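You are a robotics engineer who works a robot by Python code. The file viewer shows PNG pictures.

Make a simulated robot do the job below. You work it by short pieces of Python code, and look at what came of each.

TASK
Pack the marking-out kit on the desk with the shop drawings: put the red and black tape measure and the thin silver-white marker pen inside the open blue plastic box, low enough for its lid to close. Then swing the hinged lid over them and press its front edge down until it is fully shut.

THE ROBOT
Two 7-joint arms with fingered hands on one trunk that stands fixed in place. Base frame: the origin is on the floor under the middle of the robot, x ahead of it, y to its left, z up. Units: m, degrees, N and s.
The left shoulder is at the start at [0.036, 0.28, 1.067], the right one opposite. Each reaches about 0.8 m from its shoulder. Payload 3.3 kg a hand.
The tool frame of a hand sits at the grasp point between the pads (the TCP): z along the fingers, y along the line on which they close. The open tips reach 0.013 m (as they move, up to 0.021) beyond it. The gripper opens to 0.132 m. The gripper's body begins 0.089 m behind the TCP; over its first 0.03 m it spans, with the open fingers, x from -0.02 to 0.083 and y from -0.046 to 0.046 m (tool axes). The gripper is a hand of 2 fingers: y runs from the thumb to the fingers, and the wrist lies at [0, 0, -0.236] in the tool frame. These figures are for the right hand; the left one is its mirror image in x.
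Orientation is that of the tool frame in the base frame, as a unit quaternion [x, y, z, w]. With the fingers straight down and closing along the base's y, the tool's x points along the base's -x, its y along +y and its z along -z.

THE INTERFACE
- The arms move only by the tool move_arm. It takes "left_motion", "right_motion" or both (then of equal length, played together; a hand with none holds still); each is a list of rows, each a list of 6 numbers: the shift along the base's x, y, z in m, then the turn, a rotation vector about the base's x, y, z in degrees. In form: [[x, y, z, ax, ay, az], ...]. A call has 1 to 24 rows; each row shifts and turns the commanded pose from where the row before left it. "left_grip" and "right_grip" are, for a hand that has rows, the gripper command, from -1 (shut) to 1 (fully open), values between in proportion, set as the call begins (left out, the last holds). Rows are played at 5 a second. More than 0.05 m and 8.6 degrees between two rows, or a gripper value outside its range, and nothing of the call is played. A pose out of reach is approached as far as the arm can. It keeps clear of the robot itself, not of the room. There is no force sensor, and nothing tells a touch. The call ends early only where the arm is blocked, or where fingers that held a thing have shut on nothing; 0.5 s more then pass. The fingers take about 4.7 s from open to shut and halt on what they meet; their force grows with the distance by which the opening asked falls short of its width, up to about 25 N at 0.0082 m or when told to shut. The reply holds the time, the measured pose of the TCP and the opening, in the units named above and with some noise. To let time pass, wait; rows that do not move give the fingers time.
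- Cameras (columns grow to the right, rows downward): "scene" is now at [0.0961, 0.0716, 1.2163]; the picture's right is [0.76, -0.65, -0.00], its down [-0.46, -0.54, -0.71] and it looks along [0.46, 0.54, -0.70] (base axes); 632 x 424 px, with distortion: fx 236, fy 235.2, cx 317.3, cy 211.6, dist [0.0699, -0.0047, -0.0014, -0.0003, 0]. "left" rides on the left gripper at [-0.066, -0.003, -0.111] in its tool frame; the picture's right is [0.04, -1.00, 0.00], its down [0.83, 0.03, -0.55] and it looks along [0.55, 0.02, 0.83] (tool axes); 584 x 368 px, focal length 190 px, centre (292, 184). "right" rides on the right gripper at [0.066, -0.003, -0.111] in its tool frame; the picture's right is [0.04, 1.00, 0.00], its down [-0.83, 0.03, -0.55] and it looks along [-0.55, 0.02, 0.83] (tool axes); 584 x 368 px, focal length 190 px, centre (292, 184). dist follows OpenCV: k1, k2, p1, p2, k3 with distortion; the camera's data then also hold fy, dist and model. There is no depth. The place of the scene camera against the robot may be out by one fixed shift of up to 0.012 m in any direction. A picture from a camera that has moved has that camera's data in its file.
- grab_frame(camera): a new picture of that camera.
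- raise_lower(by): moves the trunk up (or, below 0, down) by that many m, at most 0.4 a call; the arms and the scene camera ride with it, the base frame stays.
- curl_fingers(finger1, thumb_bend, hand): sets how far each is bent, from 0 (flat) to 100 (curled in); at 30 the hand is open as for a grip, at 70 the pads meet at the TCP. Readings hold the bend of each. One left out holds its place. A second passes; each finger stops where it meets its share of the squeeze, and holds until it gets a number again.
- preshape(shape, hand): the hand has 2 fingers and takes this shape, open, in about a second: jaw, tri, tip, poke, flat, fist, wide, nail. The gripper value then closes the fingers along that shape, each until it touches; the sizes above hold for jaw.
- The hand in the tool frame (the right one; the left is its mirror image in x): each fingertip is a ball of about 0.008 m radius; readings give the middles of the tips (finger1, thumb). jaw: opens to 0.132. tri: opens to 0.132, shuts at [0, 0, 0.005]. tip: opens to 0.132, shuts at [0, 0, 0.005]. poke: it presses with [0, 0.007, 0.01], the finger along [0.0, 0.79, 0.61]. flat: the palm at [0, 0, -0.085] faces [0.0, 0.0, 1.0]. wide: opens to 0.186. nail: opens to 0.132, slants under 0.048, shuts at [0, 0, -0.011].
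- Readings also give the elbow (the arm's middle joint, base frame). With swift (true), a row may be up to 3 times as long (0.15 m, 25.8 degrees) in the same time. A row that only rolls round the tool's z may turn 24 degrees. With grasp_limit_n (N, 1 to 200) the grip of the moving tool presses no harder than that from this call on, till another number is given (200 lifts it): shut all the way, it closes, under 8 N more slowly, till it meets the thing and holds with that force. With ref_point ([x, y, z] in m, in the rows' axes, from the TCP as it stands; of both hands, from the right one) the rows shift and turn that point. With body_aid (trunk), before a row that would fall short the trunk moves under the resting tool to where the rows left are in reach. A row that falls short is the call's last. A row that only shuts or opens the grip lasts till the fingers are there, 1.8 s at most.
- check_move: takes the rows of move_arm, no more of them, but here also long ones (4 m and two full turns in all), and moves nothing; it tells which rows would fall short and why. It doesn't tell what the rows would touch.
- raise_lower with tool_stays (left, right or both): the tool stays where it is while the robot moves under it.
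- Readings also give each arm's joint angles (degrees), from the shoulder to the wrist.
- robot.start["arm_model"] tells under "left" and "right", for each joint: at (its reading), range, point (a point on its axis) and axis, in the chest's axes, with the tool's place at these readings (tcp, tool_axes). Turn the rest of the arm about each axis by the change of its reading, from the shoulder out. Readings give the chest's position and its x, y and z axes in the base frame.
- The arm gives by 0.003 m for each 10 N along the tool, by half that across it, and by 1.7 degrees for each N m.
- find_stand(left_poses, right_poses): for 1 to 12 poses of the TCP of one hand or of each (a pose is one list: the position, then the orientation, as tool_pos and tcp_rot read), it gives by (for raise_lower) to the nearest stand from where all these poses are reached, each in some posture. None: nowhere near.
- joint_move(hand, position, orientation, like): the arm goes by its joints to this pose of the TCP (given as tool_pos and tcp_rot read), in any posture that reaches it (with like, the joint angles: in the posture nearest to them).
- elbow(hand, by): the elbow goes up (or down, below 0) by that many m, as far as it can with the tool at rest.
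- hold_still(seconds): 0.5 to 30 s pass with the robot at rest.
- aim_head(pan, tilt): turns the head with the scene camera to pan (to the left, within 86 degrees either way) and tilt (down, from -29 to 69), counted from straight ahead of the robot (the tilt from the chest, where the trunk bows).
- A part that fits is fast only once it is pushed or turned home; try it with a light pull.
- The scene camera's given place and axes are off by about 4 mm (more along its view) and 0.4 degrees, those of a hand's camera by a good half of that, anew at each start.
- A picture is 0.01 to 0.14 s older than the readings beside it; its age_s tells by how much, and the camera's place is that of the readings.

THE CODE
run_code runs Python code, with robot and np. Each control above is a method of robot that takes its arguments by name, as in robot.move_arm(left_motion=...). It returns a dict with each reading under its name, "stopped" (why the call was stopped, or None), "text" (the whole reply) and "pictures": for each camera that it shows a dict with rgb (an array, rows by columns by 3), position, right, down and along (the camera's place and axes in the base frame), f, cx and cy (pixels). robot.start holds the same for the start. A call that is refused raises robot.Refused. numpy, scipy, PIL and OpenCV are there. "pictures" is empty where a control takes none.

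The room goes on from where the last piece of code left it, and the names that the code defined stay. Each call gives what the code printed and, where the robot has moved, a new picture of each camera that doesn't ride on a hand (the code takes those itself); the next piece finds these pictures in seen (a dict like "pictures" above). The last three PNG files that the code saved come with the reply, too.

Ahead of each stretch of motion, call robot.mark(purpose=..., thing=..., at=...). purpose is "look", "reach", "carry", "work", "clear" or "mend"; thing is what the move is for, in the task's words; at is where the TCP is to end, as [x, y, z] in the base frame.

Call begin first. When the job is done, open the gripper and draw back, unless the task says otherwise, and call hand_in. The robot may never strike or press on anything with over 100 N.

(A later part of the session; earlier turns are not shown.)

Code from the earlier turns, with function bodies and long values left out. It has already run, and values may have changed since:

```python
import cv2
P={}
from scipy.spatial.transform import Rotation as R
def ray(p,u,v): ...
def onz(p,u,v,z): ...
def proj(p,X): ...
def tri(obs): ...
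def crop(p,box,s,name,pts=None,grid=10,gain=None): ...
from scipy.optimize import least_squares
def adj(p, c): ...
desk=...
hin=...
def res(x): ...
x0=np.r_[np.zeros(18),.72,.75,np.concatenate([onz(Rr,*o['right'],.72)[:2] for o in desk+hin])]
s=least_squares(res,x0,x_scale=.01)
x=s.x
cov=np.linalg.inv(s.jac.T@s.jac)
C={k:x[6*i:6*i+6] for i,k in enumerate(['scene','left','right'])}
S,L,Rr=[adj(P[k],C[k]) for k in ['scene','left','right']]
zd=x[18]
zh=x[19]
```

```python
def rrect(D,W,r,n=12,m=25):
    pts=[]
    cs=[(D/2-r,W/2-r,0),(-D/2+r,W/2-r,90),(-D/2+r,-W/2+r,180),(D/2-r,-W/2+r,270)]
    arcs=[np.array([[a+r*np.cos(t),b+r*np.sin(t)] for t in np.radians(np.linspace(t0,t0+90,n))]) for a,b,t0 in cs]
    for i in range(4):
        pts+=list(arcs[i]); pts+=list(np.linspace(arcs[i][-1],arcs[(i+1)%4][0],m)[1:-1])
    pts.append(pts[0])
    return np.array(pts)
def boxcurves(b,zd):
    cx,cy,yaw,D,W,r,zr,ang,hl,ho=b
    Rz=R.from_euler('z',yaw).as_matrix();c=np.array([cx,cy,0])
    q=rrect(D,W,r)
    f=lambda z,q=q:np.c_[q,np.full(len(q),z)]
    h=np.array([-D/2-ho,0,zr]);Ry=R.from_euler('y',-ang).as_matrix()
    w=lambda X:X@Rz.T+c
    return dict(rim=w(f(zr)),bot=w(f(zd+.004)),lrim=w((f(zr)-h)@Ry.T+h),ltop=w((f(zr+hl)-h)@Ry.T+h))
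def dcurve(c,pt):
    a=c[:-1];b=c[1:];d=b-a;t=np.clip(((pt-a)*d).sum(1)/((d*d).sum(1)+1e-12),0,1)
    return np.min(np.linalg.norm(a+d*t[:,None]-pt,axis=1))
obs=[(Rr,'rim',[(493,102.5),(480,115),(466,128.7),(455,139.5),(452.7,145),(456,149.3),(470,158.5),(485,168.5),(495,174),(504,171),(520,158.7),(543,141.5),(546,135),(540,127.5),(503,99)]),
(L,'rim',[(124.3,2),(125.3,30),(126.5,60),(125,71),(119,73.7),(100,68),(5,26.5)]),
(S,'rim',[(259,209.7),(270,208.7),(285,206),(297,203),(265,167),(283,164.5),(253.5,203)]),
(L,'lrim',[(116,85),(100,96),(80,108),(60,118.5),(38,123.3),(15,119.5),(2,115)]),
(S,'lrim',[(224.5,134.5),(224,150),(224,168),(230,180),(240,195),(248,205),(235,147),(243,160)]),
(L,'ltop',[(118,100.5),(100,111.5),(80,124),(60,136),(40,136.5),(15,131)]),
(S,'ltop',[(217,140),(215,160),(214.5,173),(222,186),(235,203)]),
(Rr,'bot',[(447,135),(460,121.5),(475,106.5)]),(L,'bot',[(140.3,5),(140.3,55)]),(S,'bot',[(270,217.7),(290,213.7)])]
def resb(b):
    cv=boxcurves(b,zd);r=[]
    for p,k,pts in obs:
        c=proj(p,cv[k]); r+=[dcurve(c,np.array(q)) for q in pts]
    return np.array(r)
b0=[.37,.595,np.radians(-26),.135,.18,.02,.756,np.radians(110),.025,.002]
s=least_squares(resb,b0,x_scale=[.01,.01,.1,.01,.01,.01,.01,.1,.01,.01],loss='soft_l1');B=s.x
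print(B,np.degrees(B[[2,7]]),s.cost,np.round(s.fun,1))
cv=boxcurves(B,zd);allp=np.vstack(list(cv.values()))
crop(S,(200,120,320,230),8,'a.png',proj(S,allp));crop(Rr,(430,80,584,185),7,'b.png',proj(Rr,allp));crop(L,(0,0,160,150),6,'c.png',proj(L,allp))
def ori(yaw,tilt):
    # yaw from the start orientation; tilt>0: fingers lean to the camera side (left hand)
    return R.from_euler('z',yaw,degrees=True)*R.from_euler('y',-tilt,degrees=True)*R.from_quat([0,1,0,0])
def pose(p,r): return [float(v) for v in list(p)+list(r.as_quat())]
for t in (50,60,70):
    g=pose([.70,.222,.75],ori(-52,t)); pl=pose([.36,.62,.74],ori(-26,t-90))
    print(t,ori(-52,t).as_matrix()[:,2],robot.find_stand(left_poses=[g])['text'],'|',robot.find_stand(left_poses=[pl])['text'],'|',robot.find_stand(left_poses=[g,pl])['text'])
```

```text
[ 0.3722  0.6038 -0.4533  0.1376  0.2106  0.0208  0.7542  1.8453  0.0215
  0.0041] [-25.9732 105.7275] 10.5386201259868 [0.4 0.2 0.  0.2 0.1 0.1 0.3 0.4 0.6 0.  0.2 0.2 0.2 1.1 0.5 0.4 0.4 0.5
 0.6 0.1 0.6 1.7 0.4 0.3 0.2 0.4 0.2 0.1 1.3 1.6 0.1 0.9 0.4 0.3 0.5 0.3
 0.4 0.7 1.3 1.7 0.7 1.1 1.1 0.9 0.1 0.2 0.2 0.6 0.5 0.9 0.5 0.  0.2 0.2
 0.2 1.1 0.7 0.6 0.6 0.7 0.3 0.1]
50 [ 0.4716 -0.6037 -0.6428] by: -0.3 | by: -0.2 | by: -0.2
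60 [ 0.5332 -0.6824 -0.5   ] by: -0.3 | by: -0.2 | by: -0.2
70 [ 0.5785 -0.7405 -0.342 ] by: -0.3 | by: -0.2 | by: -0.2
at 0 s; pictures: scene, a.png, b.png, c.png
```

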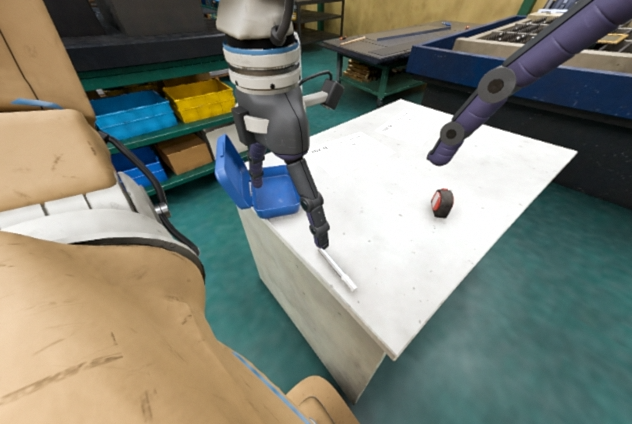

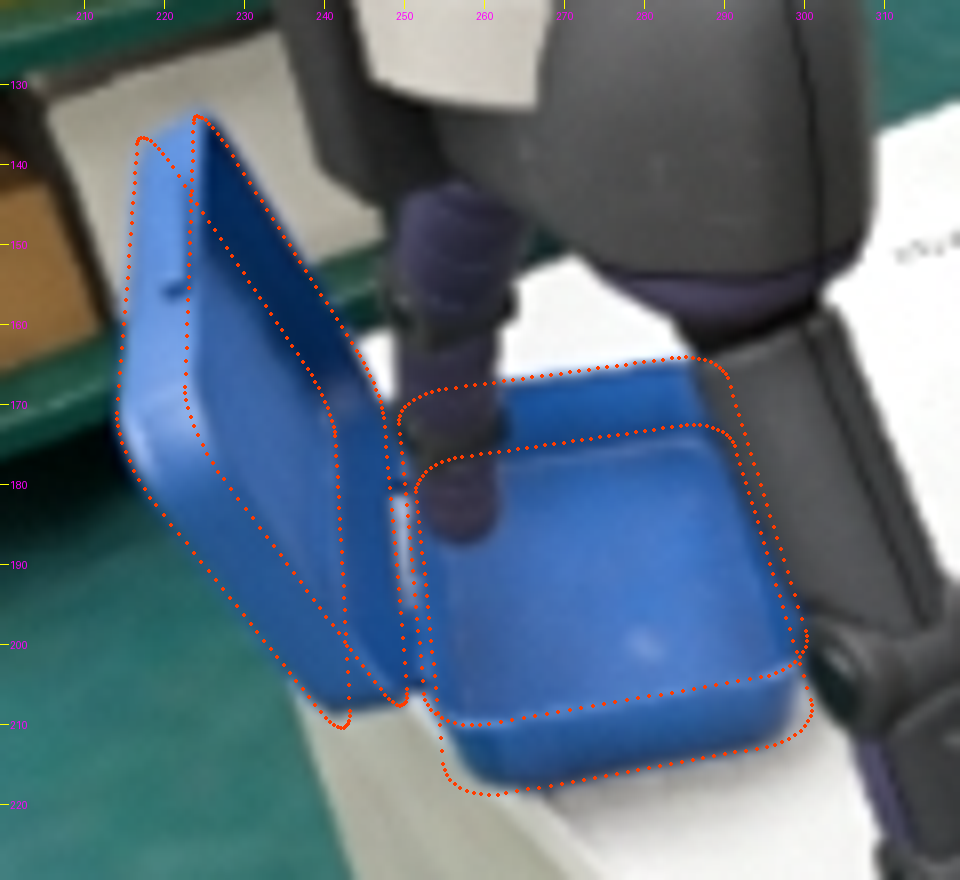

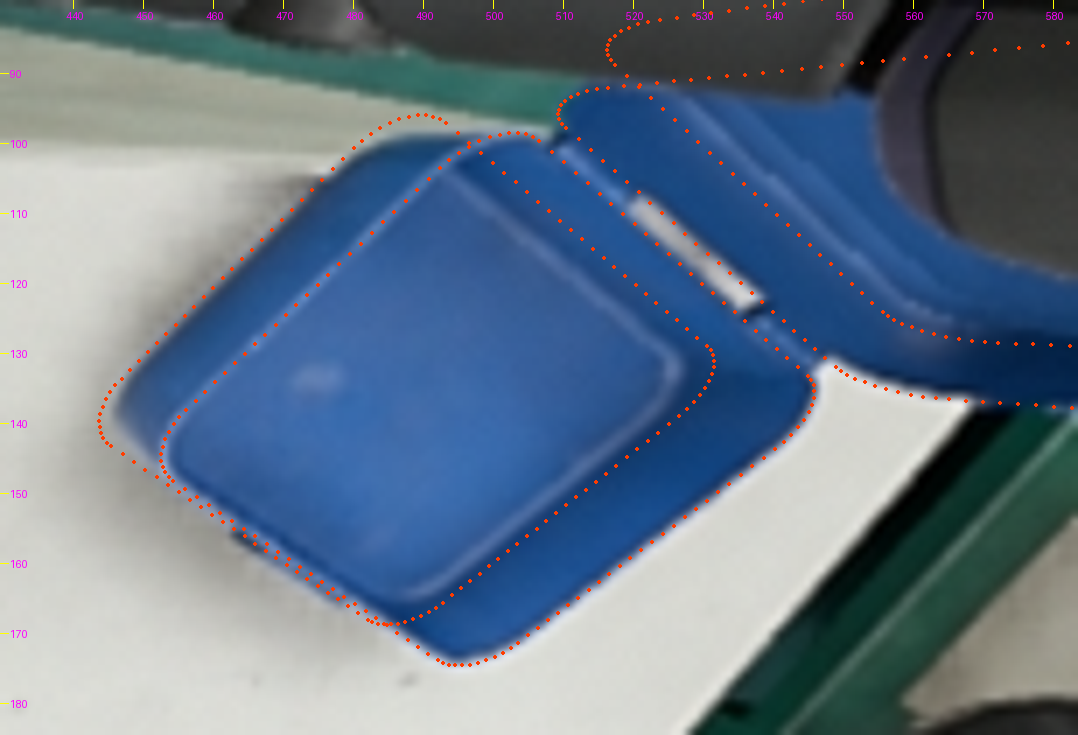

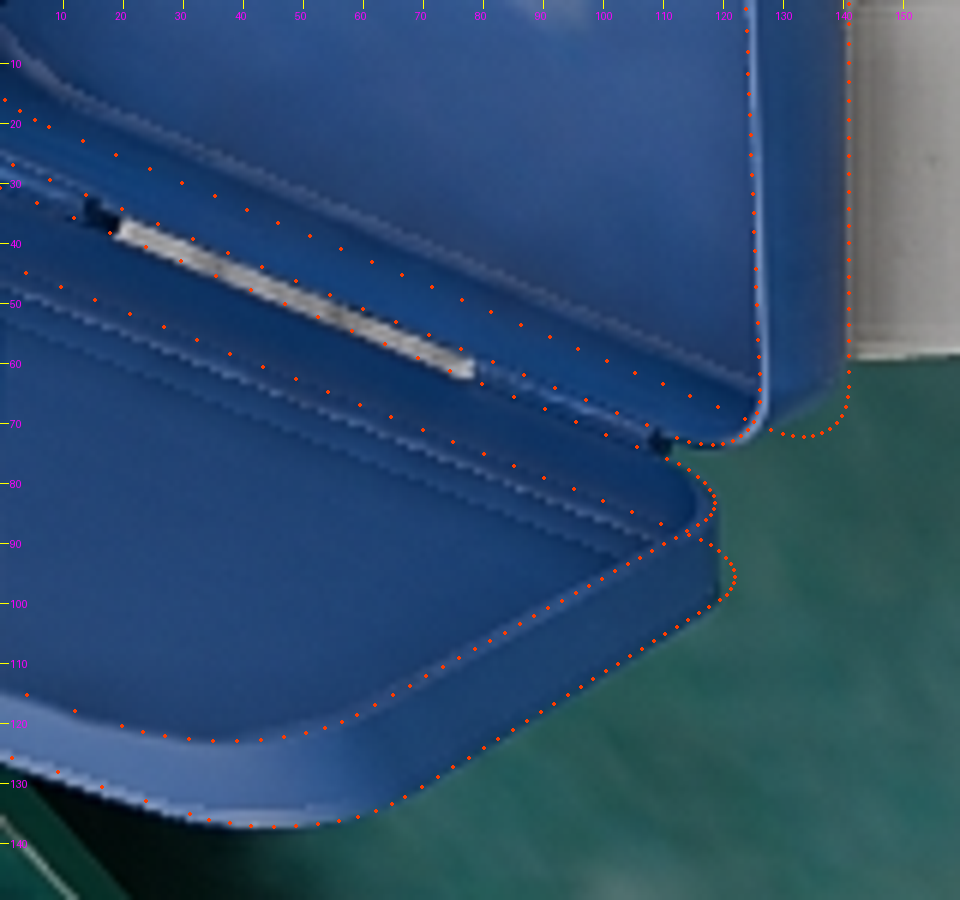

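```python
AM=robot.start['arm_model']
def fk(q,side='left'):
    m=AM[side];T=np.eye(3);t=np.zeros(3);pts=[]
    for i in range(7):
        a=np.array(m['axis'][i]);p=np.array(m['point'][i]);pts.append(T@p+t)
        Q=R.from_rotvec(a/np.linalg.norm(a)*np.radians(q[i]-m['at'][i])).as_matrix()
        t=T@(p-Q@p)+t;T=T@Q
    return T@np.array(m['tcp'])+t,T@np.array(m['tool_axes']).T,np.array(pts)
def ik(p,r,cp,cR,q0,side='left',w=.002):
    m=AM[side];lo,hi=np.array(m['range']).T
    pl=cR.T@(np.array(p)-cp);Rl=cR.T@r.as_matrix()
    def f(q):
        a,b,_=fk(q,side)
        return np.r_[(a-pl)*100,R.from_matrix(b@Rl.T).as_rotvec()*20,w*30*((q-(lo+hi)/2)/((hi-lo)/2))**4]
    s=least_squares(f,np.clip(q0,lo+.1,hi-.1),bounds=(lo,hi),max_nfev=80)
    return s.x,np.linalg.norm(s.fun[:6]),cR@fk(s.x,side)[2][3]+cp
cp=np.array(robot.start['chest position']);cR=np.array(robot.start['chest axes']).T
q0=np.array(AM['left']['at'])
print(cR@fk(q0)[0]+cp, cR@fk(q0)[1])
poses={'grasp60':([.70,.222,.75],ori(-52,60)),'grasp70':([.70,.222,.75],ori(-52,70)),'place-30':([.37,.63,.74],ori(-26,-30)),'place-20':([.37,.63,.74],ori(-26,-20)),
'place-25,y-116':([.39,.65,.74],ori(-116,-25)),
'pen84':([.33,.27,.725],ori(84,0)),'pen-96':([.33,.27,.725],ori(-96,0)),'penpl64':([.40,.58,.73],ori(64,0)),'penpl-116':([.40,.58,.73],ori(-116,0))}
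for dz in (0,-.1,-.2,-.3):
    print(dz)
    for k,(p,r) in poses.items():
        q,e,el=ik(p,r,cp+[0,0,dz],cR,np.array([60,60,0,60,0,30,0.]))
        print('  ',k,np.round(q),round(e,2),el)
st=robot.start
def rowto(st,p,r,side='left'):
    return [float(v) for v in np.r_[np.array(p)-st[side+'_tool_pos'],(r*R.from_quat(st[side+'_tcp_rot']).inv()).as_rotvec(degrees=True)]]
for k,(p,r) in poses.items():
    print(k,robot.check_move(left_motion=[rowto(st,p,r)])['text'])
```

```text
[0.2142 0.2708 0.9996] [[-1.     -0.0008  0.0017]
 [-0.0008  1.     -0.0002]
 [-0.0017 -0.0003 -1.    ]]
0
   grasp60 [  76.   15. -108.   12.   -2.   48.  172.] 1.39 [0.3073 0.3292 0.9667]
   grasp70 [ 71.  16. -95.  12.  -0.  49. 164.] 1.84 [0.2989 0.3348 0.9487]
   place-30 [  68.   32.  -22.   16.   44. -105.   -6.] 0.0 [0.2757 0.4244 0.9779]
   place-20 [  49.   37.   10.   52.   -0. -115.   29.] 0.37 [0.2174 0.4588 0.9202]
   place-25,y-116 [  98.   75. -106.   82.  -70.  -21.   70.] 0.0 [0.1403 0.5548 1.065 ]
   pen84 [-63. 146.  47. 123. -55.   0. -14.] 0.0 [0.2777 0.4272 1.1443]
   pen-96 [ 108.   39. -118.  122.  -68.   -2.  164.] 0.0 [0.2745 0.4461 1.1081]
   penpl64 [-57. 132.   9.  70. -37.  35. -90.] 0.0 [0.2247 0.4937 1.1372]
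   penpl-116 [ 105.   58. -123.   58.  -72.   18.   65.] 0.0 [0.2109 0.5155 1.0833]
-0.1
   grasp60 [  89.   19. -101.   18.  -25.   49.  160.] 0.0 [0.3195 0.3472 0.9332]
   grasp70 [ 82.  21. -87.  20. -24.  48. 151.] 0.0 [0.312  0.3613 0.9096]
   place-30 [  89.   41.   -3.    5.  -59. -115.   82.] 0.0 [0.2599 0.47   0.9746]
   place-20 [  92.   45.    7.    2.  -75. -115.   94.] 0.0 [0.2405 0.4901 0.9844]
   place-25,y-116 [-27. 124.   6.  91. -57.   3.  85.] 0.0 [0.147  0.5212 1.092 ]
   pen84 [-47. 143.  54. 127. -63.  17. -11.] 0.0 [0.2396 0.4391 1.1056]
   pen-96 [ 129.   39. -120.  127.  -69.   16.  168.] 0.0 [0.2437 0.4463 1.0905]
   penpl64 [ -42.  134.   10.   70.  -55.   41. -100.] 0.0 [0.2042 0.4886 1.0864]
   penpl-116 [-42. 133.  11.  70. -56.  41.  80.] 0.0 [0.2043 0.4891 1.0855]
-0.2
   grasp60 [101.  19. -99.  20. -39.  49. 157.] 0.0 [0.3191 0.3513 0.8938]
   grasp70 [ 93.  25. -75.  24. -46.  40. 141.] 0.0 [0.3129 0.3771 0.8668]
   place-30 [ 124.   24.  135.   40.   32.   91. -130.] 0.0 [0.2697 0.4196 0.976 ]
   place-20 [ 107.   42.  -12.    2.  -37. -115.   57.] 2.05 [0.2462 0.4714 0.9402]
   place-25,y-116 [-16. 132.   4.  86. -64.  16.  80.] 0.0 [0.1332 0.4952 1.0408]
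   pen84 [-31. 144.  56. 123. -68.  36. -15.] 0.0 [0.1932 0.4338 1.0606]
   pen-96 [ 147.   37. -121.  123.  -72.   36.  164.] 0.0 [0.1985 0.4378 1.0529]
   penpl64 [-49. 147. -52.  38.  84.  64.   1.] 0.82 [0.234  0.4586 0.9891]
   penpl-116 [-34. 143.   1.  62. -62.  57.  72.] 0.0 [0.2048 0.4545 1.0314]
-0.3
   grasp60 [ 96.   3.  52.  24. -17. -85.  39.] 0.0 [0.3253 0.319  0.7933]
   grasp70 [ 91.   5.  61.  25. -42. -80.  54.] 0.0 [0.3249 0.3297 0.7637]
   place-30 [ 126.   26.  135.   22.    8.  110. -155.] 0.0 [0.2631 0.4252 0.8826]
   place-20 [ 118.   36.  -35.    2.   -0. -115.   18.] 3.17 [0.2515 0.4393 0.8862]
   place-25,y-116 [-15. 143.   3.  71. -71.  32.  68.] 0.0 [0.1404 0.4551 0.9774]
   pen84 [-22. 147.  62. 109. -84.  51. -30.] 0.48 [0.1635 0.419  0.991 ]
   pen-96 [  78.   49.  -92.  144.   84. -115.    4.] 23.36 [0.2406 0.4813 0.7037]
   penpl64 [-35. 144. -30.  37.  68.  95.  -3.] 0.0 [0.1989 0.4648 0.926 ]
   penpl-116 [-29. 147.   5.  51. -84.  60.  52.] 2.4 [0.1943 0.4379 0.9564]
grasp60 left hand would fall short: row 1 (row 1: joint 1, 2 at its end (1 is at the shoulder); short by 0.109 m and 15.0 degrees; the last pose is in reach with the trunk moved by -0.05 m; with body_aid the robot looks for a place from which the rows are in reach)
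left fingertips at the last pose, as now bent (base frame): [[0.76, 0.264, 0.748], [0.643, 0.172, 0.748]]
grasp70 left hand would fall short: row 1 (row 1: joint 1, 2 at its end (1 is at the shoulder); short by 0.117 m and 18.0 degrees; the last pose is in reach with the trunk moved by -0.15 m; with body_aid the robot looks for a place from which the rows are in reach)
left fingertips at the last pose, as now bent (base frame): [[0.761, 0.264, 0.749], [0.643, 0.172, 0.749]]
place-30 left hand would fall short: row 1 (row 1: joint 2, 7 at its end (1 is at the shoulder); short by 0.116 m and 10.0 degrees; another posture of the arm reaches the last pose; with body_aid the robot looks for a place from which the rows are in reach)
left fingertips at the last pose, as now bent (base frame): [[0.4, 0.697, 0.737], [0.334, 0.563, 0.736]]
place-20 left hand would fall short: row 1 (row 1: joint 2, 7 at its end (1 is at the shoulder); short by 0.047 m and 4.0 degrees; another posture of the arm reaches the last pose; with body_aid the robot looks for a place from which the rows are in reach)
left fingertips at the last pose, as now bent (base frame): [[0.4, 0.697, 0.736], [0.335, 0.563, 0.736]]
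place-25,y-116 left hand would fall short: row 1 (row 1: joint 2, 7 at its end (1 is at the shoulder); short by 0.265 m and 64.0 degrees; another posture of the arm reaches the last pose; with body_aid the robot looks for a place from which the rows are in reach)
left fingertips at the last pose, as now bent (base frame): [[0.457, 0.619, 0.736], [0.323, 0.684, 0.736]]
pen84 every row is in reach
left fingertips at the last pose, as now bent (base frame): [[0.256, 0.277, 0.721], [0.404, 0.262, 0.721]]
pen-96 left hand would fall short: row 1 (row 1: joint 2, 7 at its end (1 is at the shoulder); short by 0.048 m and 16.0 degrees; another posture of the arm reaches the last pose; with body_aid the robot looks for a place from which the rows are in reach)
left fingertips at the last pose, as now bent (base frame): [[0.403, 0.262, 0.721], [0.255, 0.277, 0.721]]
penpl64 every row is in reach
left fingertips at the last pose, as now bent (base frame): [[0.333, 0.612, 0.726], [0.467, 0.547, 0.726]]
penpl-116 left hand would fall short: row 1 (row 1: joint 7 at its end (1 is at the shoulder); short by 0.252 m and 65.0 degrees; another posture of the arm reaches the last pose; with body_aid the robot looks for a place from which the rows are in reach)
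left fingertips at the last pose, as now bent (base frame): [[0.466, 0.547, 0.726], [0.332, 0.612, 0.726]]
at 0 s; pictures: scene
```

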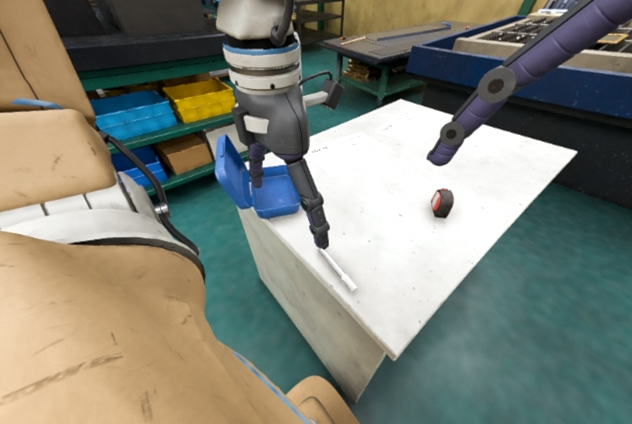

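```python
def chain(st,wps,side='left'):
    rows=[];s={side+'_tool_pos':np.array(st[side+'_tool_pos']),side+'_tcp_rot':st[side+'_tcp_rot']}
    for p,r in wps:
        rows.append(rowto(s,p,r,side));s={side+'_tool_pos':np.array(p),side+'_tcp_rot':r.as_quat()}
    return rows
def bx(u,v,z): 
    return np.array([B[0],B[1],0])+R.from_euler('z',B[2]).apply([u,v,z])
g=np.array([.70,.222,.75]);rg=ori(128,-45);zg=rg.as_matrix()[:,2]
wps=[(g-.14*zg,rg),(g,rg),(g+[-.02,.02,.08],rg),(bx(0,.03,.84),ori(120,45)),(bx(-.01,.04,.74),ori(120,45)),(bx(0.03,-.02,.85),ori(110,35)),([.33,.27,.80],ori(84,0)),([.33,.27,.725],ori(84,0)),([.33,.29,.82],ori(84,0)),(bx(.018,-.022,.82),ori(40,0)),(bx(.018,-.022,.73),ori(40,0)),(bx(0,-.022,.94),ori(50,0)),(bx(-.17,0,.93),ori(64,0)),(bx(-.17,0,.86),ori(64,0)),(bx(-.04,0,.88),ori(64,0)),(bx(.055,0,.78),ori(64,0))]
print(robot.check_move(left_motion=chain(st,wps))['text'])
for dz in (0,-.1,-.15,-.2):
    print(dz);q=q0.copy();pp=np.array(st['left_tool_pos']);rr=R.from_quat(st['left_tcp_rot'])
    for p,r in wps:
        for t in (.25,.5,.75,1):
            q,e,el=ik(pp+(np.array(p)-pp)*t,R.from_rotvec((r*rr.inv()).as_rotvec()*t)*rr,cp+[0,0,dz],cR,q)
        pp=np.array(p);rr=r
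        print('  ',np.round(q),round(e,2),el)
print(robot.find_stand(left_poses=[pose(*w) for w in wps[:12]])['text'])
```

```text
left hand would fall short: row 1, 2, 3, 4, 5, 6 (row 1: joint 1, 2 at its end (1 is at the shoulder); short by 0.008 m and 2.0 degrees; another posture of the arm reaches the last pose; with body_aid the robot looks for a place from which the rows are in reach)
left fingertips at the last pose, as now bent (base frame): [[0.355, 0.612, 0.776], [0.489, 0.547, 0.776]]
0
   [-66. 147.  27.  59.   9.  39.  19.] 0.62 [0.2816 0.429  1.1268]
   [-66. 147.  32.  79.   2.  11.  14.] 10.51 [0.2822 0.4273 1.1282]
   [-66. 147.  37.  69.  -2.  23.  13.] 4.74 [0.2828 0.4254 1.1301]
   [-63. 147.  25.  62. -84.  12. -44.] 1.79 [0.2772 0.4299 1.1405]
   [-66. 147.  11.  73. -62.  13. -29.] 3.71 [0.2786 0.4352 1.123 ]
   [-54. 147.  28.  77. -83.  14. -42.] 0.0 [0.2632 0.4288 1.1775]
   [-51. 143.  52. 127. -62.  12. -12.] 0.0 [0.2502 0.4374 1.1909]
   [-63. 146.  47. 123. -55.   0. -14.] 0.0 [0.2777 0.4272 1.1443]
   [-46. 140.  49. 127. -62.  16. -15.] 0.0 [0.23   0.4513 1.2049]
   [ -37.  130.    7.   79.  -54.   36. -121.] 0.0 [0.1845 0.5005 1.1912]
   [ -52.  129.    8.   77.  -39.   30. -114.] 0.0 [0.2071 0.505  1.1462]
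   [ -24.  140.   -3.   73.  -63.   53. -121.] 0.0 [0.1661 0.4679 1.2505]
   [  -0.  134.  -35.   79.  -58.   51. -125.] 0.0 [0.0759 0.5014 1.255 ]
   [   1.  127.  -36.   84.  -52.   40. -119.] 0.0 [0.0701 0.5252 1.2244]
   [ -24.  132.   -6.   76.  -58.   45. -108.] 0.0 [0.1509 0.5012 1.2216]
   [-54. 136.  11.  64. -45.  42. -94.] 0.0 [0.2317 0.4806 1.1544]
-0.1
   [-58. 147.  40.  53. -14.  51.   9.] 0.0 [0.2715 0.4266 1.0623]
   [-66. 147.  43.  69.  -6.  21.  12.] 5.97 [0.2833 0.4237 1.0321]
   [-66. 147.  57.  58. -24.  35.   2.] 2.63 [0.2838 0.4198 1.0381]
   [-43. 147.  16.  73. -84.  16. -48.] 3.76 [0.2374 0.4335 1.1147]
   [-64. 147.  24.  59. -84.  12. -47.] 1.35 [0.2789 0.4302 1.034 ]
   [-35. 147.  20.  84. -84.  20. -48.] 2.26 [0.2145 0.4315 1.1433]
   [-35. 143.  56. 125. -67.  32. -14.] 0.0 [0.2051 0.4373 1.1474]
   [-47. 143.  54. 127. -63.  17. -11.] 0.0 [0.2396 0.4391 1.1056]
   [-29. 142.  51. 123. -68.  35. -19.] 0.0 [0.1842 0.4447 1.1588]
   [ -28.  140.    1.   73.  -61.   51. -128.] 0.0 [0.1786 0.4694 1.1395]
   [ -36.  131.    7.   78.  -55.   37. -122.] 0.0 [0.183  0.4985 1.0963]
   [ -22.  147.   -2.   57.  -84.   62. -143.] 1.71 [0.1704 0.4405 1.1719]
   [ -10.  146.  -42.   64.  -59.   74. -135.] 0.0 [0.115  0.459  1.1851]
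   [  -2.  138.  -35.   75.  -60.   56. -128.] 0.0 [0.0836 0.4894 1.1665]
   [ -22.  144.  -15.   64.  -62.   64. -118.] 0.0 [0.1657 0.4569 1.1613]
   [ -43.  141.    6.   60.  -56.   53. -103.] 0.0 [0.2239 0.4606 1.1015]
-0.15
   [-55. 147.  46.  50. -26.  53.   3.] 0.45 [0.2659 0.4227 1.03  ]
   [-66. 147.  51.  64. -14.  27.   8.] 4.72 [0.2838 0.4214 0.9854]
   [-64. 147.  66.  54. -36.  36.  -4.] 2.97 [0.2812 0.418  0.9996]
   [-34. 147.  13.  76. -84.  17. -51.] 5.22 [0.2121 0.4346 1.0929]
   [-54. 147.  18.  65. -84.  15. -48.] 2.13 [0.2622 0.4324 1.0247]
   [-26. 147.  18.  85. -84.  22. -52.] 3.9 [0.1856 0.4325 1.1175]
   [-27. 145.  55. 120. -69.  41. -18.] 0.0 [0.1813 0.4286 1.1234]
   [-39. 143.  55. 126. -66.  27. -12.] 0.0 [0.2169 0.4392 1.0839]
   [-21. 145.  50. 118. -70.  45. -24.] 0.0 [0.1616 0.4318 1.1337]
   [ -26.  147.   -5.   66.  -62.   61. -133.] 0.0 [0.1847 0.4438 1.1092]
   [ -30.  135.    4.   76.  -59.   44. -125.] 0.0 [0.1784 0.4849 1.0712]
   [ -13.  147.   -1.   61.  -84.   59. -141.] 4.15 [0.1382 0.4402 1.1399]
   [ -30.  147.  -63.   41.  -72.  108. -164.] 0.0 [0.1776 0.461  1.099 ]
   [  -8.  144.  -39.   67.  -61.   69. -133.] 0.0 [0.1045 0.4676 1.1314]
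   [ -27.  147.  -14.   48.  -84.   71. -141.] 1.0 [0.1868 0.4455 1.1061]
   [ -40.  147.   -2.   56.  -56.   64. -104.] 0.0 [0.2259 0.4406 1.0722]
-0.2
   [-49. 147.  44.  51. -25.  55.   6.] 1.37 [0.2537 0.4232 1.0013]
   [-66. 147.  61.  59. -25.  30.   2.] 4.31 [0.2838 0.4189 0.94  ]
   [-59. 147.  65.  55. -36.  38.  -2.] 3.7 [0.272  0.4183 0.9726]
   [-26. 147.  11.  77. -84.  16. -56.] 6.93 [0.186  0.4354 1.0649]
   [-44. 147.  14.  70. -84.  16. -50.] 3.27 [0.2404 0.434  1.0101]
   [-18. 147.  16.  86. -84.  23. -56.] 5.79 [0.157  0.4333 1.0853]
   [-24. 147.  59. 113. -79.  49. -26.] 0.0 [0.1704 0.4194 1.0867]
   [-31. 144.  56. 123. -68.  36. -15.] 0.0 [0.1932 0.4338 1.0606]
   [-20. 147.  55. 109. -83.  51. -34.] 0.0 [0.1561 0.4203 1.0942]
   [ -27.  147.    2.   55.  -84.   61. -152.] 1.22 [0.1888 0.439  1.06  ]
   [ -27.  141.    0.   71.  -62.   52. -129.] 0.0 [0.1792 0.4648 1.0438]
   [  -6.  147.    1.   62.  -84.   56. -139.] 6.74 [0.1103 0.4396 1.101 ]
   [ -27.  147.  -68.   32.  -49.  115. -143.] 0.29 [0.165  0.462  1.0571]
   [ -21.  147.  -49.   49.  -72.   90. -154.] 0.0 [0.1535 0.4577 1.0682]
   [ -42.  147.  -45.   21.  -40.  115. -116.] 2.33 [0.2187 0.4566 1.0135]
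   [ -66.  147.  -26.    3.  -45.  115. -108.] 2.64 [0.2687 0.4502 0.9219]
by: None
at 0 s; pictures: scene
```

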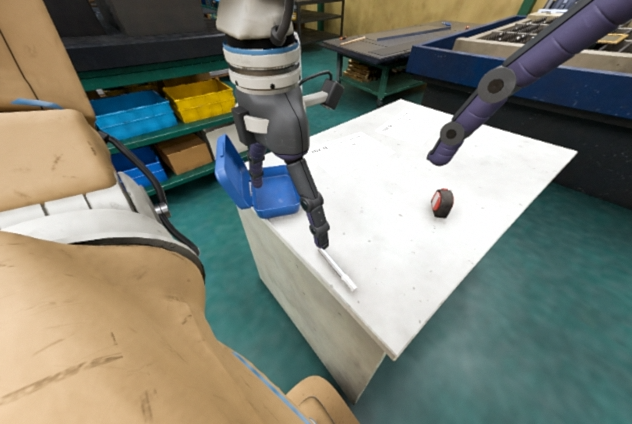

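```python
for z in (.7,.8,.9,1.0):
    print(z,[(x,robot.find_stand(left_poses=[pose([x,.28,z],ori(180,-90))])['text']) for x in (.8,.83,.86,.9,.95,1.0,1.1)])
for t in (40,45,50,55):
    print(t,robot.find_stand(left_poses=[pose(g,ori(128,-t))])['text'],robot.check_move(left_motion=[rowto(st,g,ori(128,-t))])['text'])
def sim(wps,q,pp,rr,cp,cR,n=4,pr=True):
    out=[]
    for p,r in wps:
        em=0
        for t in np.linspace(0,1,n+1)[1:]:
            q,e,el=ik(pp+(np.array(p)-pp)*t,R.from_rotvec((r*rr.inv()).as_rotvec()*t)*rr,cp,cR,q);em=max(e,em)
        pp=np.array(p);rr=r;out.append(q)
        if pr: print('  ',np.round(q),round(em,2),el)
    return out
for dz in (-.1,-.15):
  for qs in ([110,30,-120,50,0,40,0.],[80,10,-60,50,-50,50,0.]):
    print(dz);sim(wps,np.array(qs),wps[0][0],wps[0][1],cp+[0,0,dz],cR)
```

```text
0.7 [(0.8, 'by: -0.3'), (0.83, 'by: -0.3'), (0.86, 'by: -0.3'), (0.9, 'by: None'), (0.95, 'by: None'), (1.0, 'by: None'), (1.1, 'by: None')]
0.8 [(0.8, 'by: -0.3'), (0.83, 'by: -0.3'), (0.86, 'by: -0.3'), (0.9, 'by: None'), (0.95, 'by: None'), (1.0, 'by: None'), (1.1, 'by: None')]
0.9 [(0.8, 'by: -0.3'), (0.83, 'by: -0.3'), (0.86, 'by: None'), (0.9, 'by: None'), (0.95, 'by: None'), (1.0, 'by: None'), (1.1, 'by: None')]
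1.0 [(0.8, 'by: -0.1'), (0.83, 'by: None'), (0.86, 'by: None'), (0.9, 'by: None'), (0.95, 'by: None'), (1.0, 'by: None'), (1.1, 'by: None')]
40 by: None left hand would fall short: row 1 (row 1: joint 1, 2 at its end (1 is at the shoulder); short by 0.172 m and 41.0 degrees; the last pose is in reach with the trunk moved by -0.1 m; with body_aid the robot looks for a place from which the rows are in reach)
left fingertips at the last pose, as now bent (base frame): [[0.643, 0.174, 0.747], [0.761, 0.265, 0.747]]
45 by: -0.3 left hand would fall short: row 1 (row 1: joint 1, 2 at its end (1 is at the shoulder); short by 0.158 m and 38.0 degrees; the last pose is in reach with the trunk moved by -0.1 m; with body_aid the robot looks for a place from which the rows are in reach)
left fingertips at the last pose, as now bent (base frame): [[0.643, 0.173, 0.747], [0.761, 0.265, 0.747]]
50 by: -0.3 left hand would fall short: row 1 (row 1: joint 1, 2 at its end (1 is at the shoulder); short by 0.15 m and 36.0 degrees; the last pose is in reach with the trunk moved by -0.05 m; with body_aid the robot looks for a place from which the rows are in reach)
left fingertips at the last pose, as now bent (base frame): [[0.644, 0.173, 0.748], [0.761, 0.265, 0.748]]
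55 by: -0.3 left hand would fall short: row 1 (row 1: joint 1, 2 at its end (1 is at the shoulder); short by 0.153 m and 38.0 degrees; the last pose is in reach with the trunk moved by -0.05 m; with body_aid the robot looks for a place from which the rows are in reach)
left fingertips at the last pose, as now bent (base frame): [[0.644, 0.173, 0.748], [0.761, 0.265, 0.748]]
-0.1
   [ 112.   31. -110.   37.  -54.   46.  -25.] 0.0 [0.2903 0.4078 1.0378]
   [  94.   11. -138.   12.   -0.   58.   19.] 0.32 [0.3255 0.3182 0.9407]
   [ 108.   17. -125.   25.  -32.   55.   -6.] 0.0 [0.3172 0.3462 1.0167]
   [ 129.   42. -147.   63.  -84.    2.  -56.] 8.61 [0.2375 0.4633 1.076 ]
   [ 114.   38. -147.   57.  -84.    4.  -50.] 7.35 [0.2691 0.4491 1.0237]
   [ 141.   41. -147.   84.  -84.    9.  -47.] 6.74 [0.2111 0.4624 1.1156]
   [ 143.   38. -122.  125.  -70.   31.  -14.] 2.92 [0.2086 0.4404 1.1414]
   [ 130.   39. -122.  127.  -67.   17.  -12.] 0.0 [0.2428 0.4449 1.0938]
   [ 148.   40. -124.  123.  -72.   35.  -19.] 0.0 [0.1903 0.4501 1.1491]
   [ 146.   55. -147.   71.  -84.   27. -136.] 2.61 [0.1658 0.5119 1.0915]
   [ 133.   59. -141.   69.  -80.   23. -136.] 1.32 [0.1795 0.5222 1.0504]
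   [ 160.   54. -147.   74.  -84.   26. -123.] 9.73 [0.1339 0.5069 1.1251]
   [ 148.   63. -147.   29.  -84.   16. -158.] 18.25 [0.1416 0.5338 1.0701]
   [ 140.   67. -147.   34.  -84.   21. -155.] 17.44 [0.1432 0.5433 1.0408]
   [ 152.   60. -147.   65.  -84.   22. -121.] 13.64 [0.1429 0.5249 1.0883]
   [ 127.   44. -147.   45.  -84.   39. -124.] 6.21 [0.2357 0.4704 1.0669]
-0.1
   [ 112.   31. -110.   37.  -54.   46.  -25.] 0.0 [0.2903 0.4078 1.0378]
   [  94.   11. -138.   12.   -0.   58.   19.] 0.32 [0.3255 0.3182 0.9407]
   [ 108.   17. -125.   25.  -32.   55.   -6.] 0.0 [0.3172 0.3462 1.0167]
   [ 129.   42. -147.   63.  -84.    2.  -56.] 8.61 [0.2375 0.4633 1.076 ]
   [ 114.   38. -147.   57.  -84.    4.  -50.] 7.35 [0.2691 0.4491 1.0237]
   [ 141.   41. -147.   84.  -84.    9.  -47.] 6.74 [0.2111 0.4624 1.1156]
   [ 143.   38. -122.  125.  -70.   31.  -14.] 2.92 [0.2086 0.4404 1.1414]
   [ 130.   39. -122.  127.  -67.   17.  -12.] 0.0 [0.2428 0.4449 1.0938]
   [ 148.   40. -124.  123.  -72.   35.  -19.] 0.0 [0.1903 0.4501 1.1491]
   [ 146.   55. -147.   71.  -84.   27. -136.] 2.61 [0.1658 0.5119 1.0915]
   [ 133.   59. -141.   69.  -80.   23. -136.] 1.32 [0.1795 0.5222 1.0504]
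   [ 160.   54. -147.   74.  -84.   26. -123.] 9.73 [0.1339 0.5069 1.1251]
   [ 148.   63. -147.   29.  -84.   16. -158.] 18.25 [0.1416 0.5338 1.0701]
   [ 140.   67. -147.   34.  -84.   21. -155.] 17.44 [0.1432 0.5433 1.0408]
   [ 152.   60. -147.   65.  -84.   22. -121.] 13.64 [0.1429 0.5249 1.0883]
   [ 127.   44. -147.   45.  -84.   39. -124.] 6.21 [0.2357 0.4704 1.0669]
-0.15
   [ 119.   27. -121.   32.  -51.   57.  -20.] 0.0 [0.2895 0.3895 1.0156]
   [  99.   11. -140.   12.   -0.   62.   23.] 0.18 [0.3266 0.3187 0.9169]
   [ 113.   16. -133.   23.  -25.   63.    5.] 0.0 [0.314  0.3399 0.9878]
   [ 135.   42. -147.   60.  -84.    1.  -62.] 10.86 [0.2257 0.4638 1.0447]
   [ 122.   41. -147.   60.  -84.    2.  -54.] 9.71 [0.2516 0.461  1.0001]
   [ 147.   41. -147.   83.  -84.   10.  -51.] 9.09 [0.1939 0.462  1.0841]
   [ 152.   36. -123.  120.  -72.   41.  -18.] 5.14 [0.1849 0.4312 1.119 ]
   [ 139.   38. -121.  126.  -69.   26.  -13.] 0.0 [0.2203 0.4428 1.0766]
   [ 156.   37. -126.  118.  -74.   44.  -24.] 0.0 [0.1677 0.4364 1.1268]
   [ 152.   54. -147.   72.  -84.   27. -134.] 5.32 [0.1548 0.5086 1.0574]
   [ 140.   55. -147.   67.  -84.   29. -139.] 4.13 [0.1783 0.5109 1.0293]
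   [ 166.   52. -147.   73.  -84.   26. -122.] 11.77 [0.1212 0.4995 1.0919]
   [ 154.   59. -147.   24.  -84.   12. -162.] 20.21 [0.1386 0.5236 1.0444]
   [ 146.   64. -147.   30.  -84.   17. -157.] 19.58 [0.1425 0.537  1.0111]
   [ 157.   58. -147.   65.  -84.   22. -120.] 16.3 [0.1347 0.5193 1.0552]
   [ 139.   47. -147.   56.  -84.   34. -118.] 8.8 [0.2038 0.4828 1.0466]
-0.15
   [ 119.   27. -121.   32.  -51.   57.  -20.] 0.0 [0.2895 0.3895 1.0156]
   [  99.   11. -140.   12.   -0.   62.   23.] 0.18 [0.3266 0.3187 0.9169]
   [ 113.   16. -133.   23.  -25.   63.    5.] 0.0 [0.314  0.3399 0.9878]
   [ 135.   42. -147.   60.  -84.    1.  -62.] 10.86 [0.2257 0.4638 1.0447]
   [ 122.   41. -147.   60.  -84.    2.  -54.] 9.71 [0.2516 0.461  1.0001]
   [ 147.   41. -147.   83.  -84.   10.  -51.] 9.09 [0.1939 0.462  1.0841]
   [ 152.   36. -123.  120.  -72.   41.  -18.] 5.14 [0.1849 0.4312 1.119 ]
   [ 139.   38. -121.  126.  -69.   26.  -13.] 0.0 [0.2203 0.4428 1.0766]
   [ 156.   37. -126.  118.  -74.   44.  -24.] 0.0 [0.1677 0.4364 1.1268]
   [ 152.   54. -147.   72.  -84.   27. -134.] 5.32 [0.1548 0.5086 1.0574]
   [ 140.   55. -147.   67.  -84.   29. -139.] 4.13 [0.1783 0.5109 1.0293]
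   [ 166.   52. -147.   73.  -84.   26. -122.] 11.77 [0.1212 0.4995 1.0919]
   [ 154.   59. -147.   24.  -84.   12. -162.] 20.21 [0.1386 0.5236 1.0444]
   [ 146.   64. -147.   30.  -84.   17. -157.] 19.58 [0.1425 0.537  1.0111]
   [ 157.   58. -147.   65.  -84.   22. -120.] 16.3 [0.1347 0.5193 1.0552]
   [ 139.   47. -147.   56.  -84.   34. -118.] 8.8 [0.2038 0.4828 1.0466]
at 0 s; pictures: scene
```

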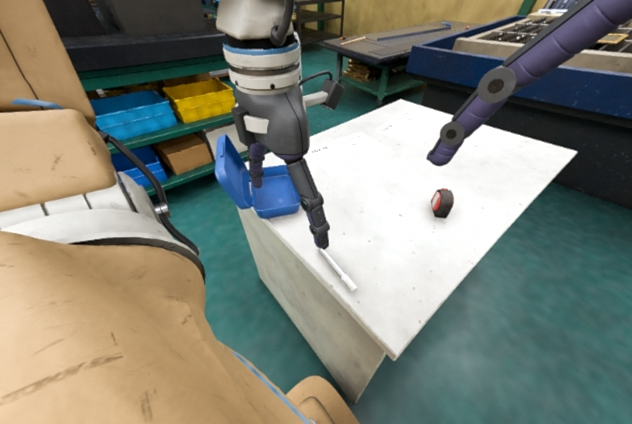

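```python
mL=AM['left'];AX=np.array(mL['axis']);AX/=np.linalg.norm(AX,axis=1)[:,None];PT=np.array(mL['point']);AT=np.array(mL['at']);LO,HI=np.array(mL['range']).T
KK=[np.array([[0,-a[2],a[1]],[a[2],0,-a[0]],[-a[1],a[0],0]]) for a in AX];K2=[k@k for k in KK];I3=np.eye(3);TC=np.array(mL['tcp']);TA=np.array(mL['tool_axes']).T
def fkj(q):
    T=I3;t=np.zeros(3);ps=np.empty((7,3));as_=np.empty((7,3));d=np.radians(q-AT);s=np.sin(d);c=1-np.cos(d)
    for i in range(7):
        ps[i]=T@PT[i]+t;as_[i]=T@AX[i];T=T@(I3+s[i]*KK[i]+c[i]*K2[i]);t=ps[i]-T@PT[i]
    p=T@TC+t
    return p,T@TA,np.vstack([np.cross(as_,p-ps).T,.25*as_.T]),ps
def ik2(p,r,cp,cR,q,it=60,ns=.0):
    pl=cR.T@(np.array(p)-cp);Rl=cR.T@r.as_matrix();q=np.array(q,float)
    for k in range(it):
        a,b,J,ps=fkj(q);e=np.r_[pl-a,.25*cv2.Rodrigues(Rl@b.T)[0].ravel()]
        if np.linalg.norm(e)<3e-4 and not ns: break
        free=np.ones(7,bool)
        for _ in range(3):
            Jf=J*free;Ji=Jf.T@np.linalg.inv(Jf@Jf.T+2e-4*np.eye(6));dq=Ji@e
            if ns and k<it-8:
                u=(q-(LO+HI)/2)/((HI-LO)/2);dq+=(np.eye(7)-Ji@Jf)@(-ns*u**7*free)
            dq=np.degrees(dq);bad=((q<=LO+1e-6)&(dq<0))|((q>=HI-1e-6)&(dq>0))
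            if not bad.any(): break
            free&=~bad
        dq*=min(1,20/(np.abs(dq).max()+1e-9));q=np.clip(q+dq,LO,HI)
    return q,np.linalg.norm(e),cR@ps[3]+cp
rng=np.random.default_rng(0)
def margin(q): return np.minimum(q-LO,HI-q).min()
def fams(p,r,cp,cR,n=30):
    out={}
    for _ in range(n):
        q,e,el=ik2(p,r,cp,cR,rng.uniform(LO,HI),40)
        if e<1e-3:
            q,e,el=ik2(p,r,cp,cR,q,30,.3)
            k=(q[1]>90,q[5]>0,q[2]>60)
            if e<1e-3 and (k not in out or margin(q)>margin(out[k][0])): out[k]=(q,el)
    return [(np.round(q).astype(int).tolist(),int(margin(q)),round(el[2],2)) for q,el in out.values()]
poses={'g128,-50':(g,ori(128,-50)),'g-52,55':(g,ori(-52,55)),
'pl120,40':(bx(-.01,.04,.74),ori(120,40)),'pl154,40':(bx(-.01,.03,.74),ori(154,40)),'pl-70,-35':(bx(-.01,.04,.74),ori(-70,-35)),
'pen':([.33,.27,.725],ori(84,0)),'pen-20':([.33,.27,.725],ori(84,-20)),'pen+20':([.33,.27,.725],ori(84,20)),'penpl':(bx(.018,-.022,.73),ori(50,0)),
'lid0':(bx(-.16,0,.86),ori(64,0)),'lid0t':(bx(-.16,0,.86),ori(64,40)),'press':(bx(.055,0,.78),ori(64,0)),'press15':(bx(.055,0,.78),ori(64,15))}
for dz in (0,-.12):
    print(dz)
    for k,(p,r) in poses.items(): print('  ',k,fams(p,r,cp+[0,0,dz],cR))
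```

```text
0
   g128,-50 []
   g-52,55 []
   pl120,40 [([89, 5, 104, 56, 51, 36, 49], 27, np.float64(1.03)), ([45, 35, 4, 58, -47, -114, -134], 1, np.float64(0.91)), ([91, 30, -136, 28, -84, 6, -60], 0, np.float64(1.03))]
   pl154,40 []
   pl-70,-35 [([32, 40, -3, 76, 4, -110, -2], 4, np.float64(0.88)), ([81, 2, 83, 64, 67, 10, -133], 17, np.float64(1.0))]
   pen [([106, 40, -116, 122, -69, -2, -16], 14, np.float64(1.1)), ([-62, 147, 45, 123, -53, 1, -14], 0, np.float64(1.15))]
   pen-20 [([-55, 135, 26, 119, -28, 12, -31], 11, np.float64(1.16)), ([95, 60, -105, 117, -62, 7, -39], 22, np.float64(1.06)), ([114, -15, 134, 116, 68, 5, -9], 7, np.float64(1.15))]
   pen+20 []
   penpl [([-51, 131, 3, 78, -33, 32, -101], 14, np.float64(1.15)), ([106, 19, 119, 71, 62, 21, -42], 21, np.float64(1.11)), ([105, 64, -118, 66, -75, 12, -127], 9, np.float64(1.08))]
   lid0 [([136, 33, 101, 83, 58, 38, -59], 26, np.float64(1.22)), ([-1, 126, -33, 84, -54, 40, -118], 20, np.float64(1.22))]
   lid0t [([122, 15, 96, 130, 57, -27, -82], 14, np.float64(1.19)), ([42, 123, -54, 130, -60, -27, -98], 14, np.float64(1.19)), ([0, 30, 52, 130, 27, -115, 86], 0, np.float64(0.83))]
   press [([111, 51, -128, 47, -78, 24, -120], 5, np.float64(1.11)), ([-54, 136, 11, 64, -45, 42, -94], 11, np.float64(1.15)), ([111, 23, 121, 55, 67, 33, -17], 17, np.float64(1.13))]
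   press15 [([110, 4, 113, 84, 54, 12, -28], 26, np.float64(1.14)), ([114, 62, -119, 78, -77, -4, -102], 6, np.float64(1.11)), ([-47, 130, 19, 84, -53, 12, -88], 17, np.float64(1.17))]
-0.12
   g128,-50 [([84, 5, 44, 14, -16, -71, -148], 11, np.float64(0.91)), ([96, 14, -124, 17, -15, 55, 2], 14, np.float64(0.94))]
   g-52,55 [([96, 20, -139, 26, 17, 48, -152], 8, np.float64(0.93)), ([85, -1, 60, 23, 21, -75, -8], 21, np.float64(0.91)), ([85, -1, 60, 22, 22, -74, -9], 20, np.float64(0.91))]
   pl120,40 [([102, 2, 95, 64, 59, 40, 42], 24, np.float64(0.98))]
   pl154,40 [([104, 24, 141, 28, 6, 94, 33], 5, np.float64(0.97)), ([89, 35, -22, 8, -24, -114, -130], 0, np.float64(0.95))]
   pl-70,-35 [([-51, 145, 14, 70, -74, 18, 128], 2, np.float64(1.06)), ([98, 0, 83, 72, 69, 22, -148], 15, np.float64(0.97))]
   pen [([131, 40, -118, 127, -71, 20, -12], 12, np.float64(1.08)), ([-43, 143, 53, 127, -63, 21, -12], 3, np.float64(1.1))]
   pen-20 [([122, 60, -109, 123, -69, 25, -29], 15, np.float64(1.02)), ([-35, 130, 36, 124, -45, 28, -26], 17, np.float64(1.08)), ([137, -16, 132, 123, 67, 25, -7], 6, np.float64(1.13))]
   pen+20 [([134, 15, -125, 125, -72, 21, 1], 12, np.float64(1.12))]
   penpl [([126, 17, 116, 76, 62, 37, -45], 21, np.float64(1.08)), ([-34, 132, 7, 77, -58, 39, -114], 15, np.float64(1.08)), ([134, 58, -141, 68, -84, 24, -128], 0, np.float64(1.04))]
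   lid0 [([155, 30, 97, 71, 63, 60, -50], 15, np.float64(1.15)), ([-5, 141, -35, 73, -59, 61, -128], 6, np.float64(1.15))]
   lid0t [([136, 5, 78, 126, 60, -3, -81], 18, np.float64(1.14)), ([39, 135, -33, 125, -68, -4, -100], 11, np.float64(1.12))]
   press [([131, 25, 127, 56, 62, 56, -20], 20, np.float64(1.08)), ([-41, 144, 3, 59, -57, 57, -104], 3, np.float64(1.09))]
   press15 [([-31, 136, 15, 81, -65, 25, -95], 11, np.float64(1.11)), ([129, 3, 112, 84, 54, 30, -32], 26, np.float64(1.1)), ([140, 53, -138, 75, -84, 12, -104], 0, np.float64(1.07))]
at 0 s; pictures: none, as the robot has not moved
```

```python
def bestU(p,r,cp,cR,seeds=([105,55,-120,66,-70,12,-100],[80,60,-90,60,-60,-30,-100],[60,50,-40,50,-50,-80,-100],[100,30,-130,30,-60,20,0],[90,60,-100,60,-60,-20,100])):
    b=(None,-1)
    for s in seeds:
        q,e,el=ik2(p,r,cp,cR,s,45,.3)
        if e<1e-3 and q[1]<90 and q[2]<30 and margin(q)>b[1]: b=(q,margin(q))
    return b
for dz in (.06,0,-.06,-.12):
    print('dz',dz)
    for tilt in (35,40):
        print('  ',tilt,[(y,int(bestU(bx(0,.04,.737),ori(y,tilt),cp+[0,0,dz],cR)[1])) for y in (10,20,35,64,90,100,110,120,135,154)])
    for y in (20,64,110,130):
        q,m=bestU(bx(0,.04,.737),ori(y,37),cp+[0,0,dz],cR)
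        if q is not None: print('     ',y,np.round(q))
    for tilt in (-15,-25):
        print('  ',tilt,[(y,int(bestU(bx(0,.04,.737),ori(y,tilt),cp+[0,0,dz],cR)[1])) for y in (-90,-70,-50,-26,0,20)])
```

```text
dz 0.06
   35 [(10, -1), (20, 9), (35, 26), (64, 33), (90, 22), (100, 19), (110, 14), (120, 19), (135, 14), (154, -1)]
   40 [(10, -1), (20, -1), (35, 24), (64, 37), (90, 23), (100, 19), (110, 15), (120, 21), (135, -1), (154, -1)]
      20 [  64.   90.  -98.   92.  -16.  -14. -163.]
      64 [  9.  27.  17.  94.  19. -80. 120.]
      110 [  48.   39.  -10.   45.  -69.  -92. -113.]
      130 [  63.   35.  -21.   19.  -39.  -89. -124.]
   -15 [(-90, 16), (-70, 18), (-50, 22), (-26, -1), (0, -1), (20, -1)]
   -25 [(-90, 19), (-70, 15), (-50, 20), (-26, -1), (0, -1), (20, -1)]
dz 0
   35 [(10, -1), (20, -1), (35, -1), (64, 22), (90, 9), (100, 5), (110, 2), (120, 0), (135, 13), (154, -1)]
   40 [(10, -1), (20, -1), (35, -1), (64, 26), (90, 10), (100, 5), (110, 2), (120, 3), (135, 13), (154, -1)]
      64 [ 11.  29.  22. 102.   5. -91. 128.]
      110 [  41.   34.   12.   64.  -57. -113. -137.]
      130 [  72.   37.  -20.   15.  -62.  -94. -108.]
   -15 [(-90, 7), (-70, 5), (-50, 7), (-26, -1), (0, -1), (20, -1)]
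   -25 [(-90, 8), (-70, 5), (-50, 10), (-26, 14), (0, -1), (20, -1)]
dz -0.06
   35 [(10, -1), (20, -1), (35, -1), (64, 4), (90, 1), (100, 0), (110, 0), (120, 0), (135, 6), (154, -1)]
   40 [(10, -1), (20, -1), (35, -1), (64, 15), (90, 1), (100, 0), (110, 0), (120, -1), (135, 7), (154, -1)]
      64 [  19.   29.   29.  107.  -10. -102.  132.]
      110 [ 111.   41. -140.   59.  -84.    0.  -56.]
      130 [  84.   37.  -22.    8.  -74.  -99. -100.]
   -15 [(-90, 2), (-70, 0), (-50, 0), (-26, -1), (0, -1), (20, -1)]
   -25 [(-90, 1), (-70, 0), (-50, -1), (-26, -1), (0, -1), (20, -1)]
dz -0.12
   35 [(10, -1), (20, -1), (35, -1), (64, 2), (90, 0), (100, 0), (110, -1), (120, -1), (135, 0), (154, 2)]
   40 [(10, -1), (20, -1), (35, -1), (64, 5), (90, 0), (100, -1), (110, -1), (120, -1), (135, 1), (154, -1)]
      64 [ 138.   72. -135.  101.  -84.  -26.  -92.]
      130 [  94.   37.  -21.    2.  -77. -106. -100.]
   -15 [(-90, 0), (-70, 0), (-50, 0), (-26, -1), (0, -1), (20, -1)]
   -25 [(-90, 0), (-70, 0), (-50, 0), (-26, -1), (0, -1), (20, -1)]
at 0 s; pictures: none, as the robot has not moved
```

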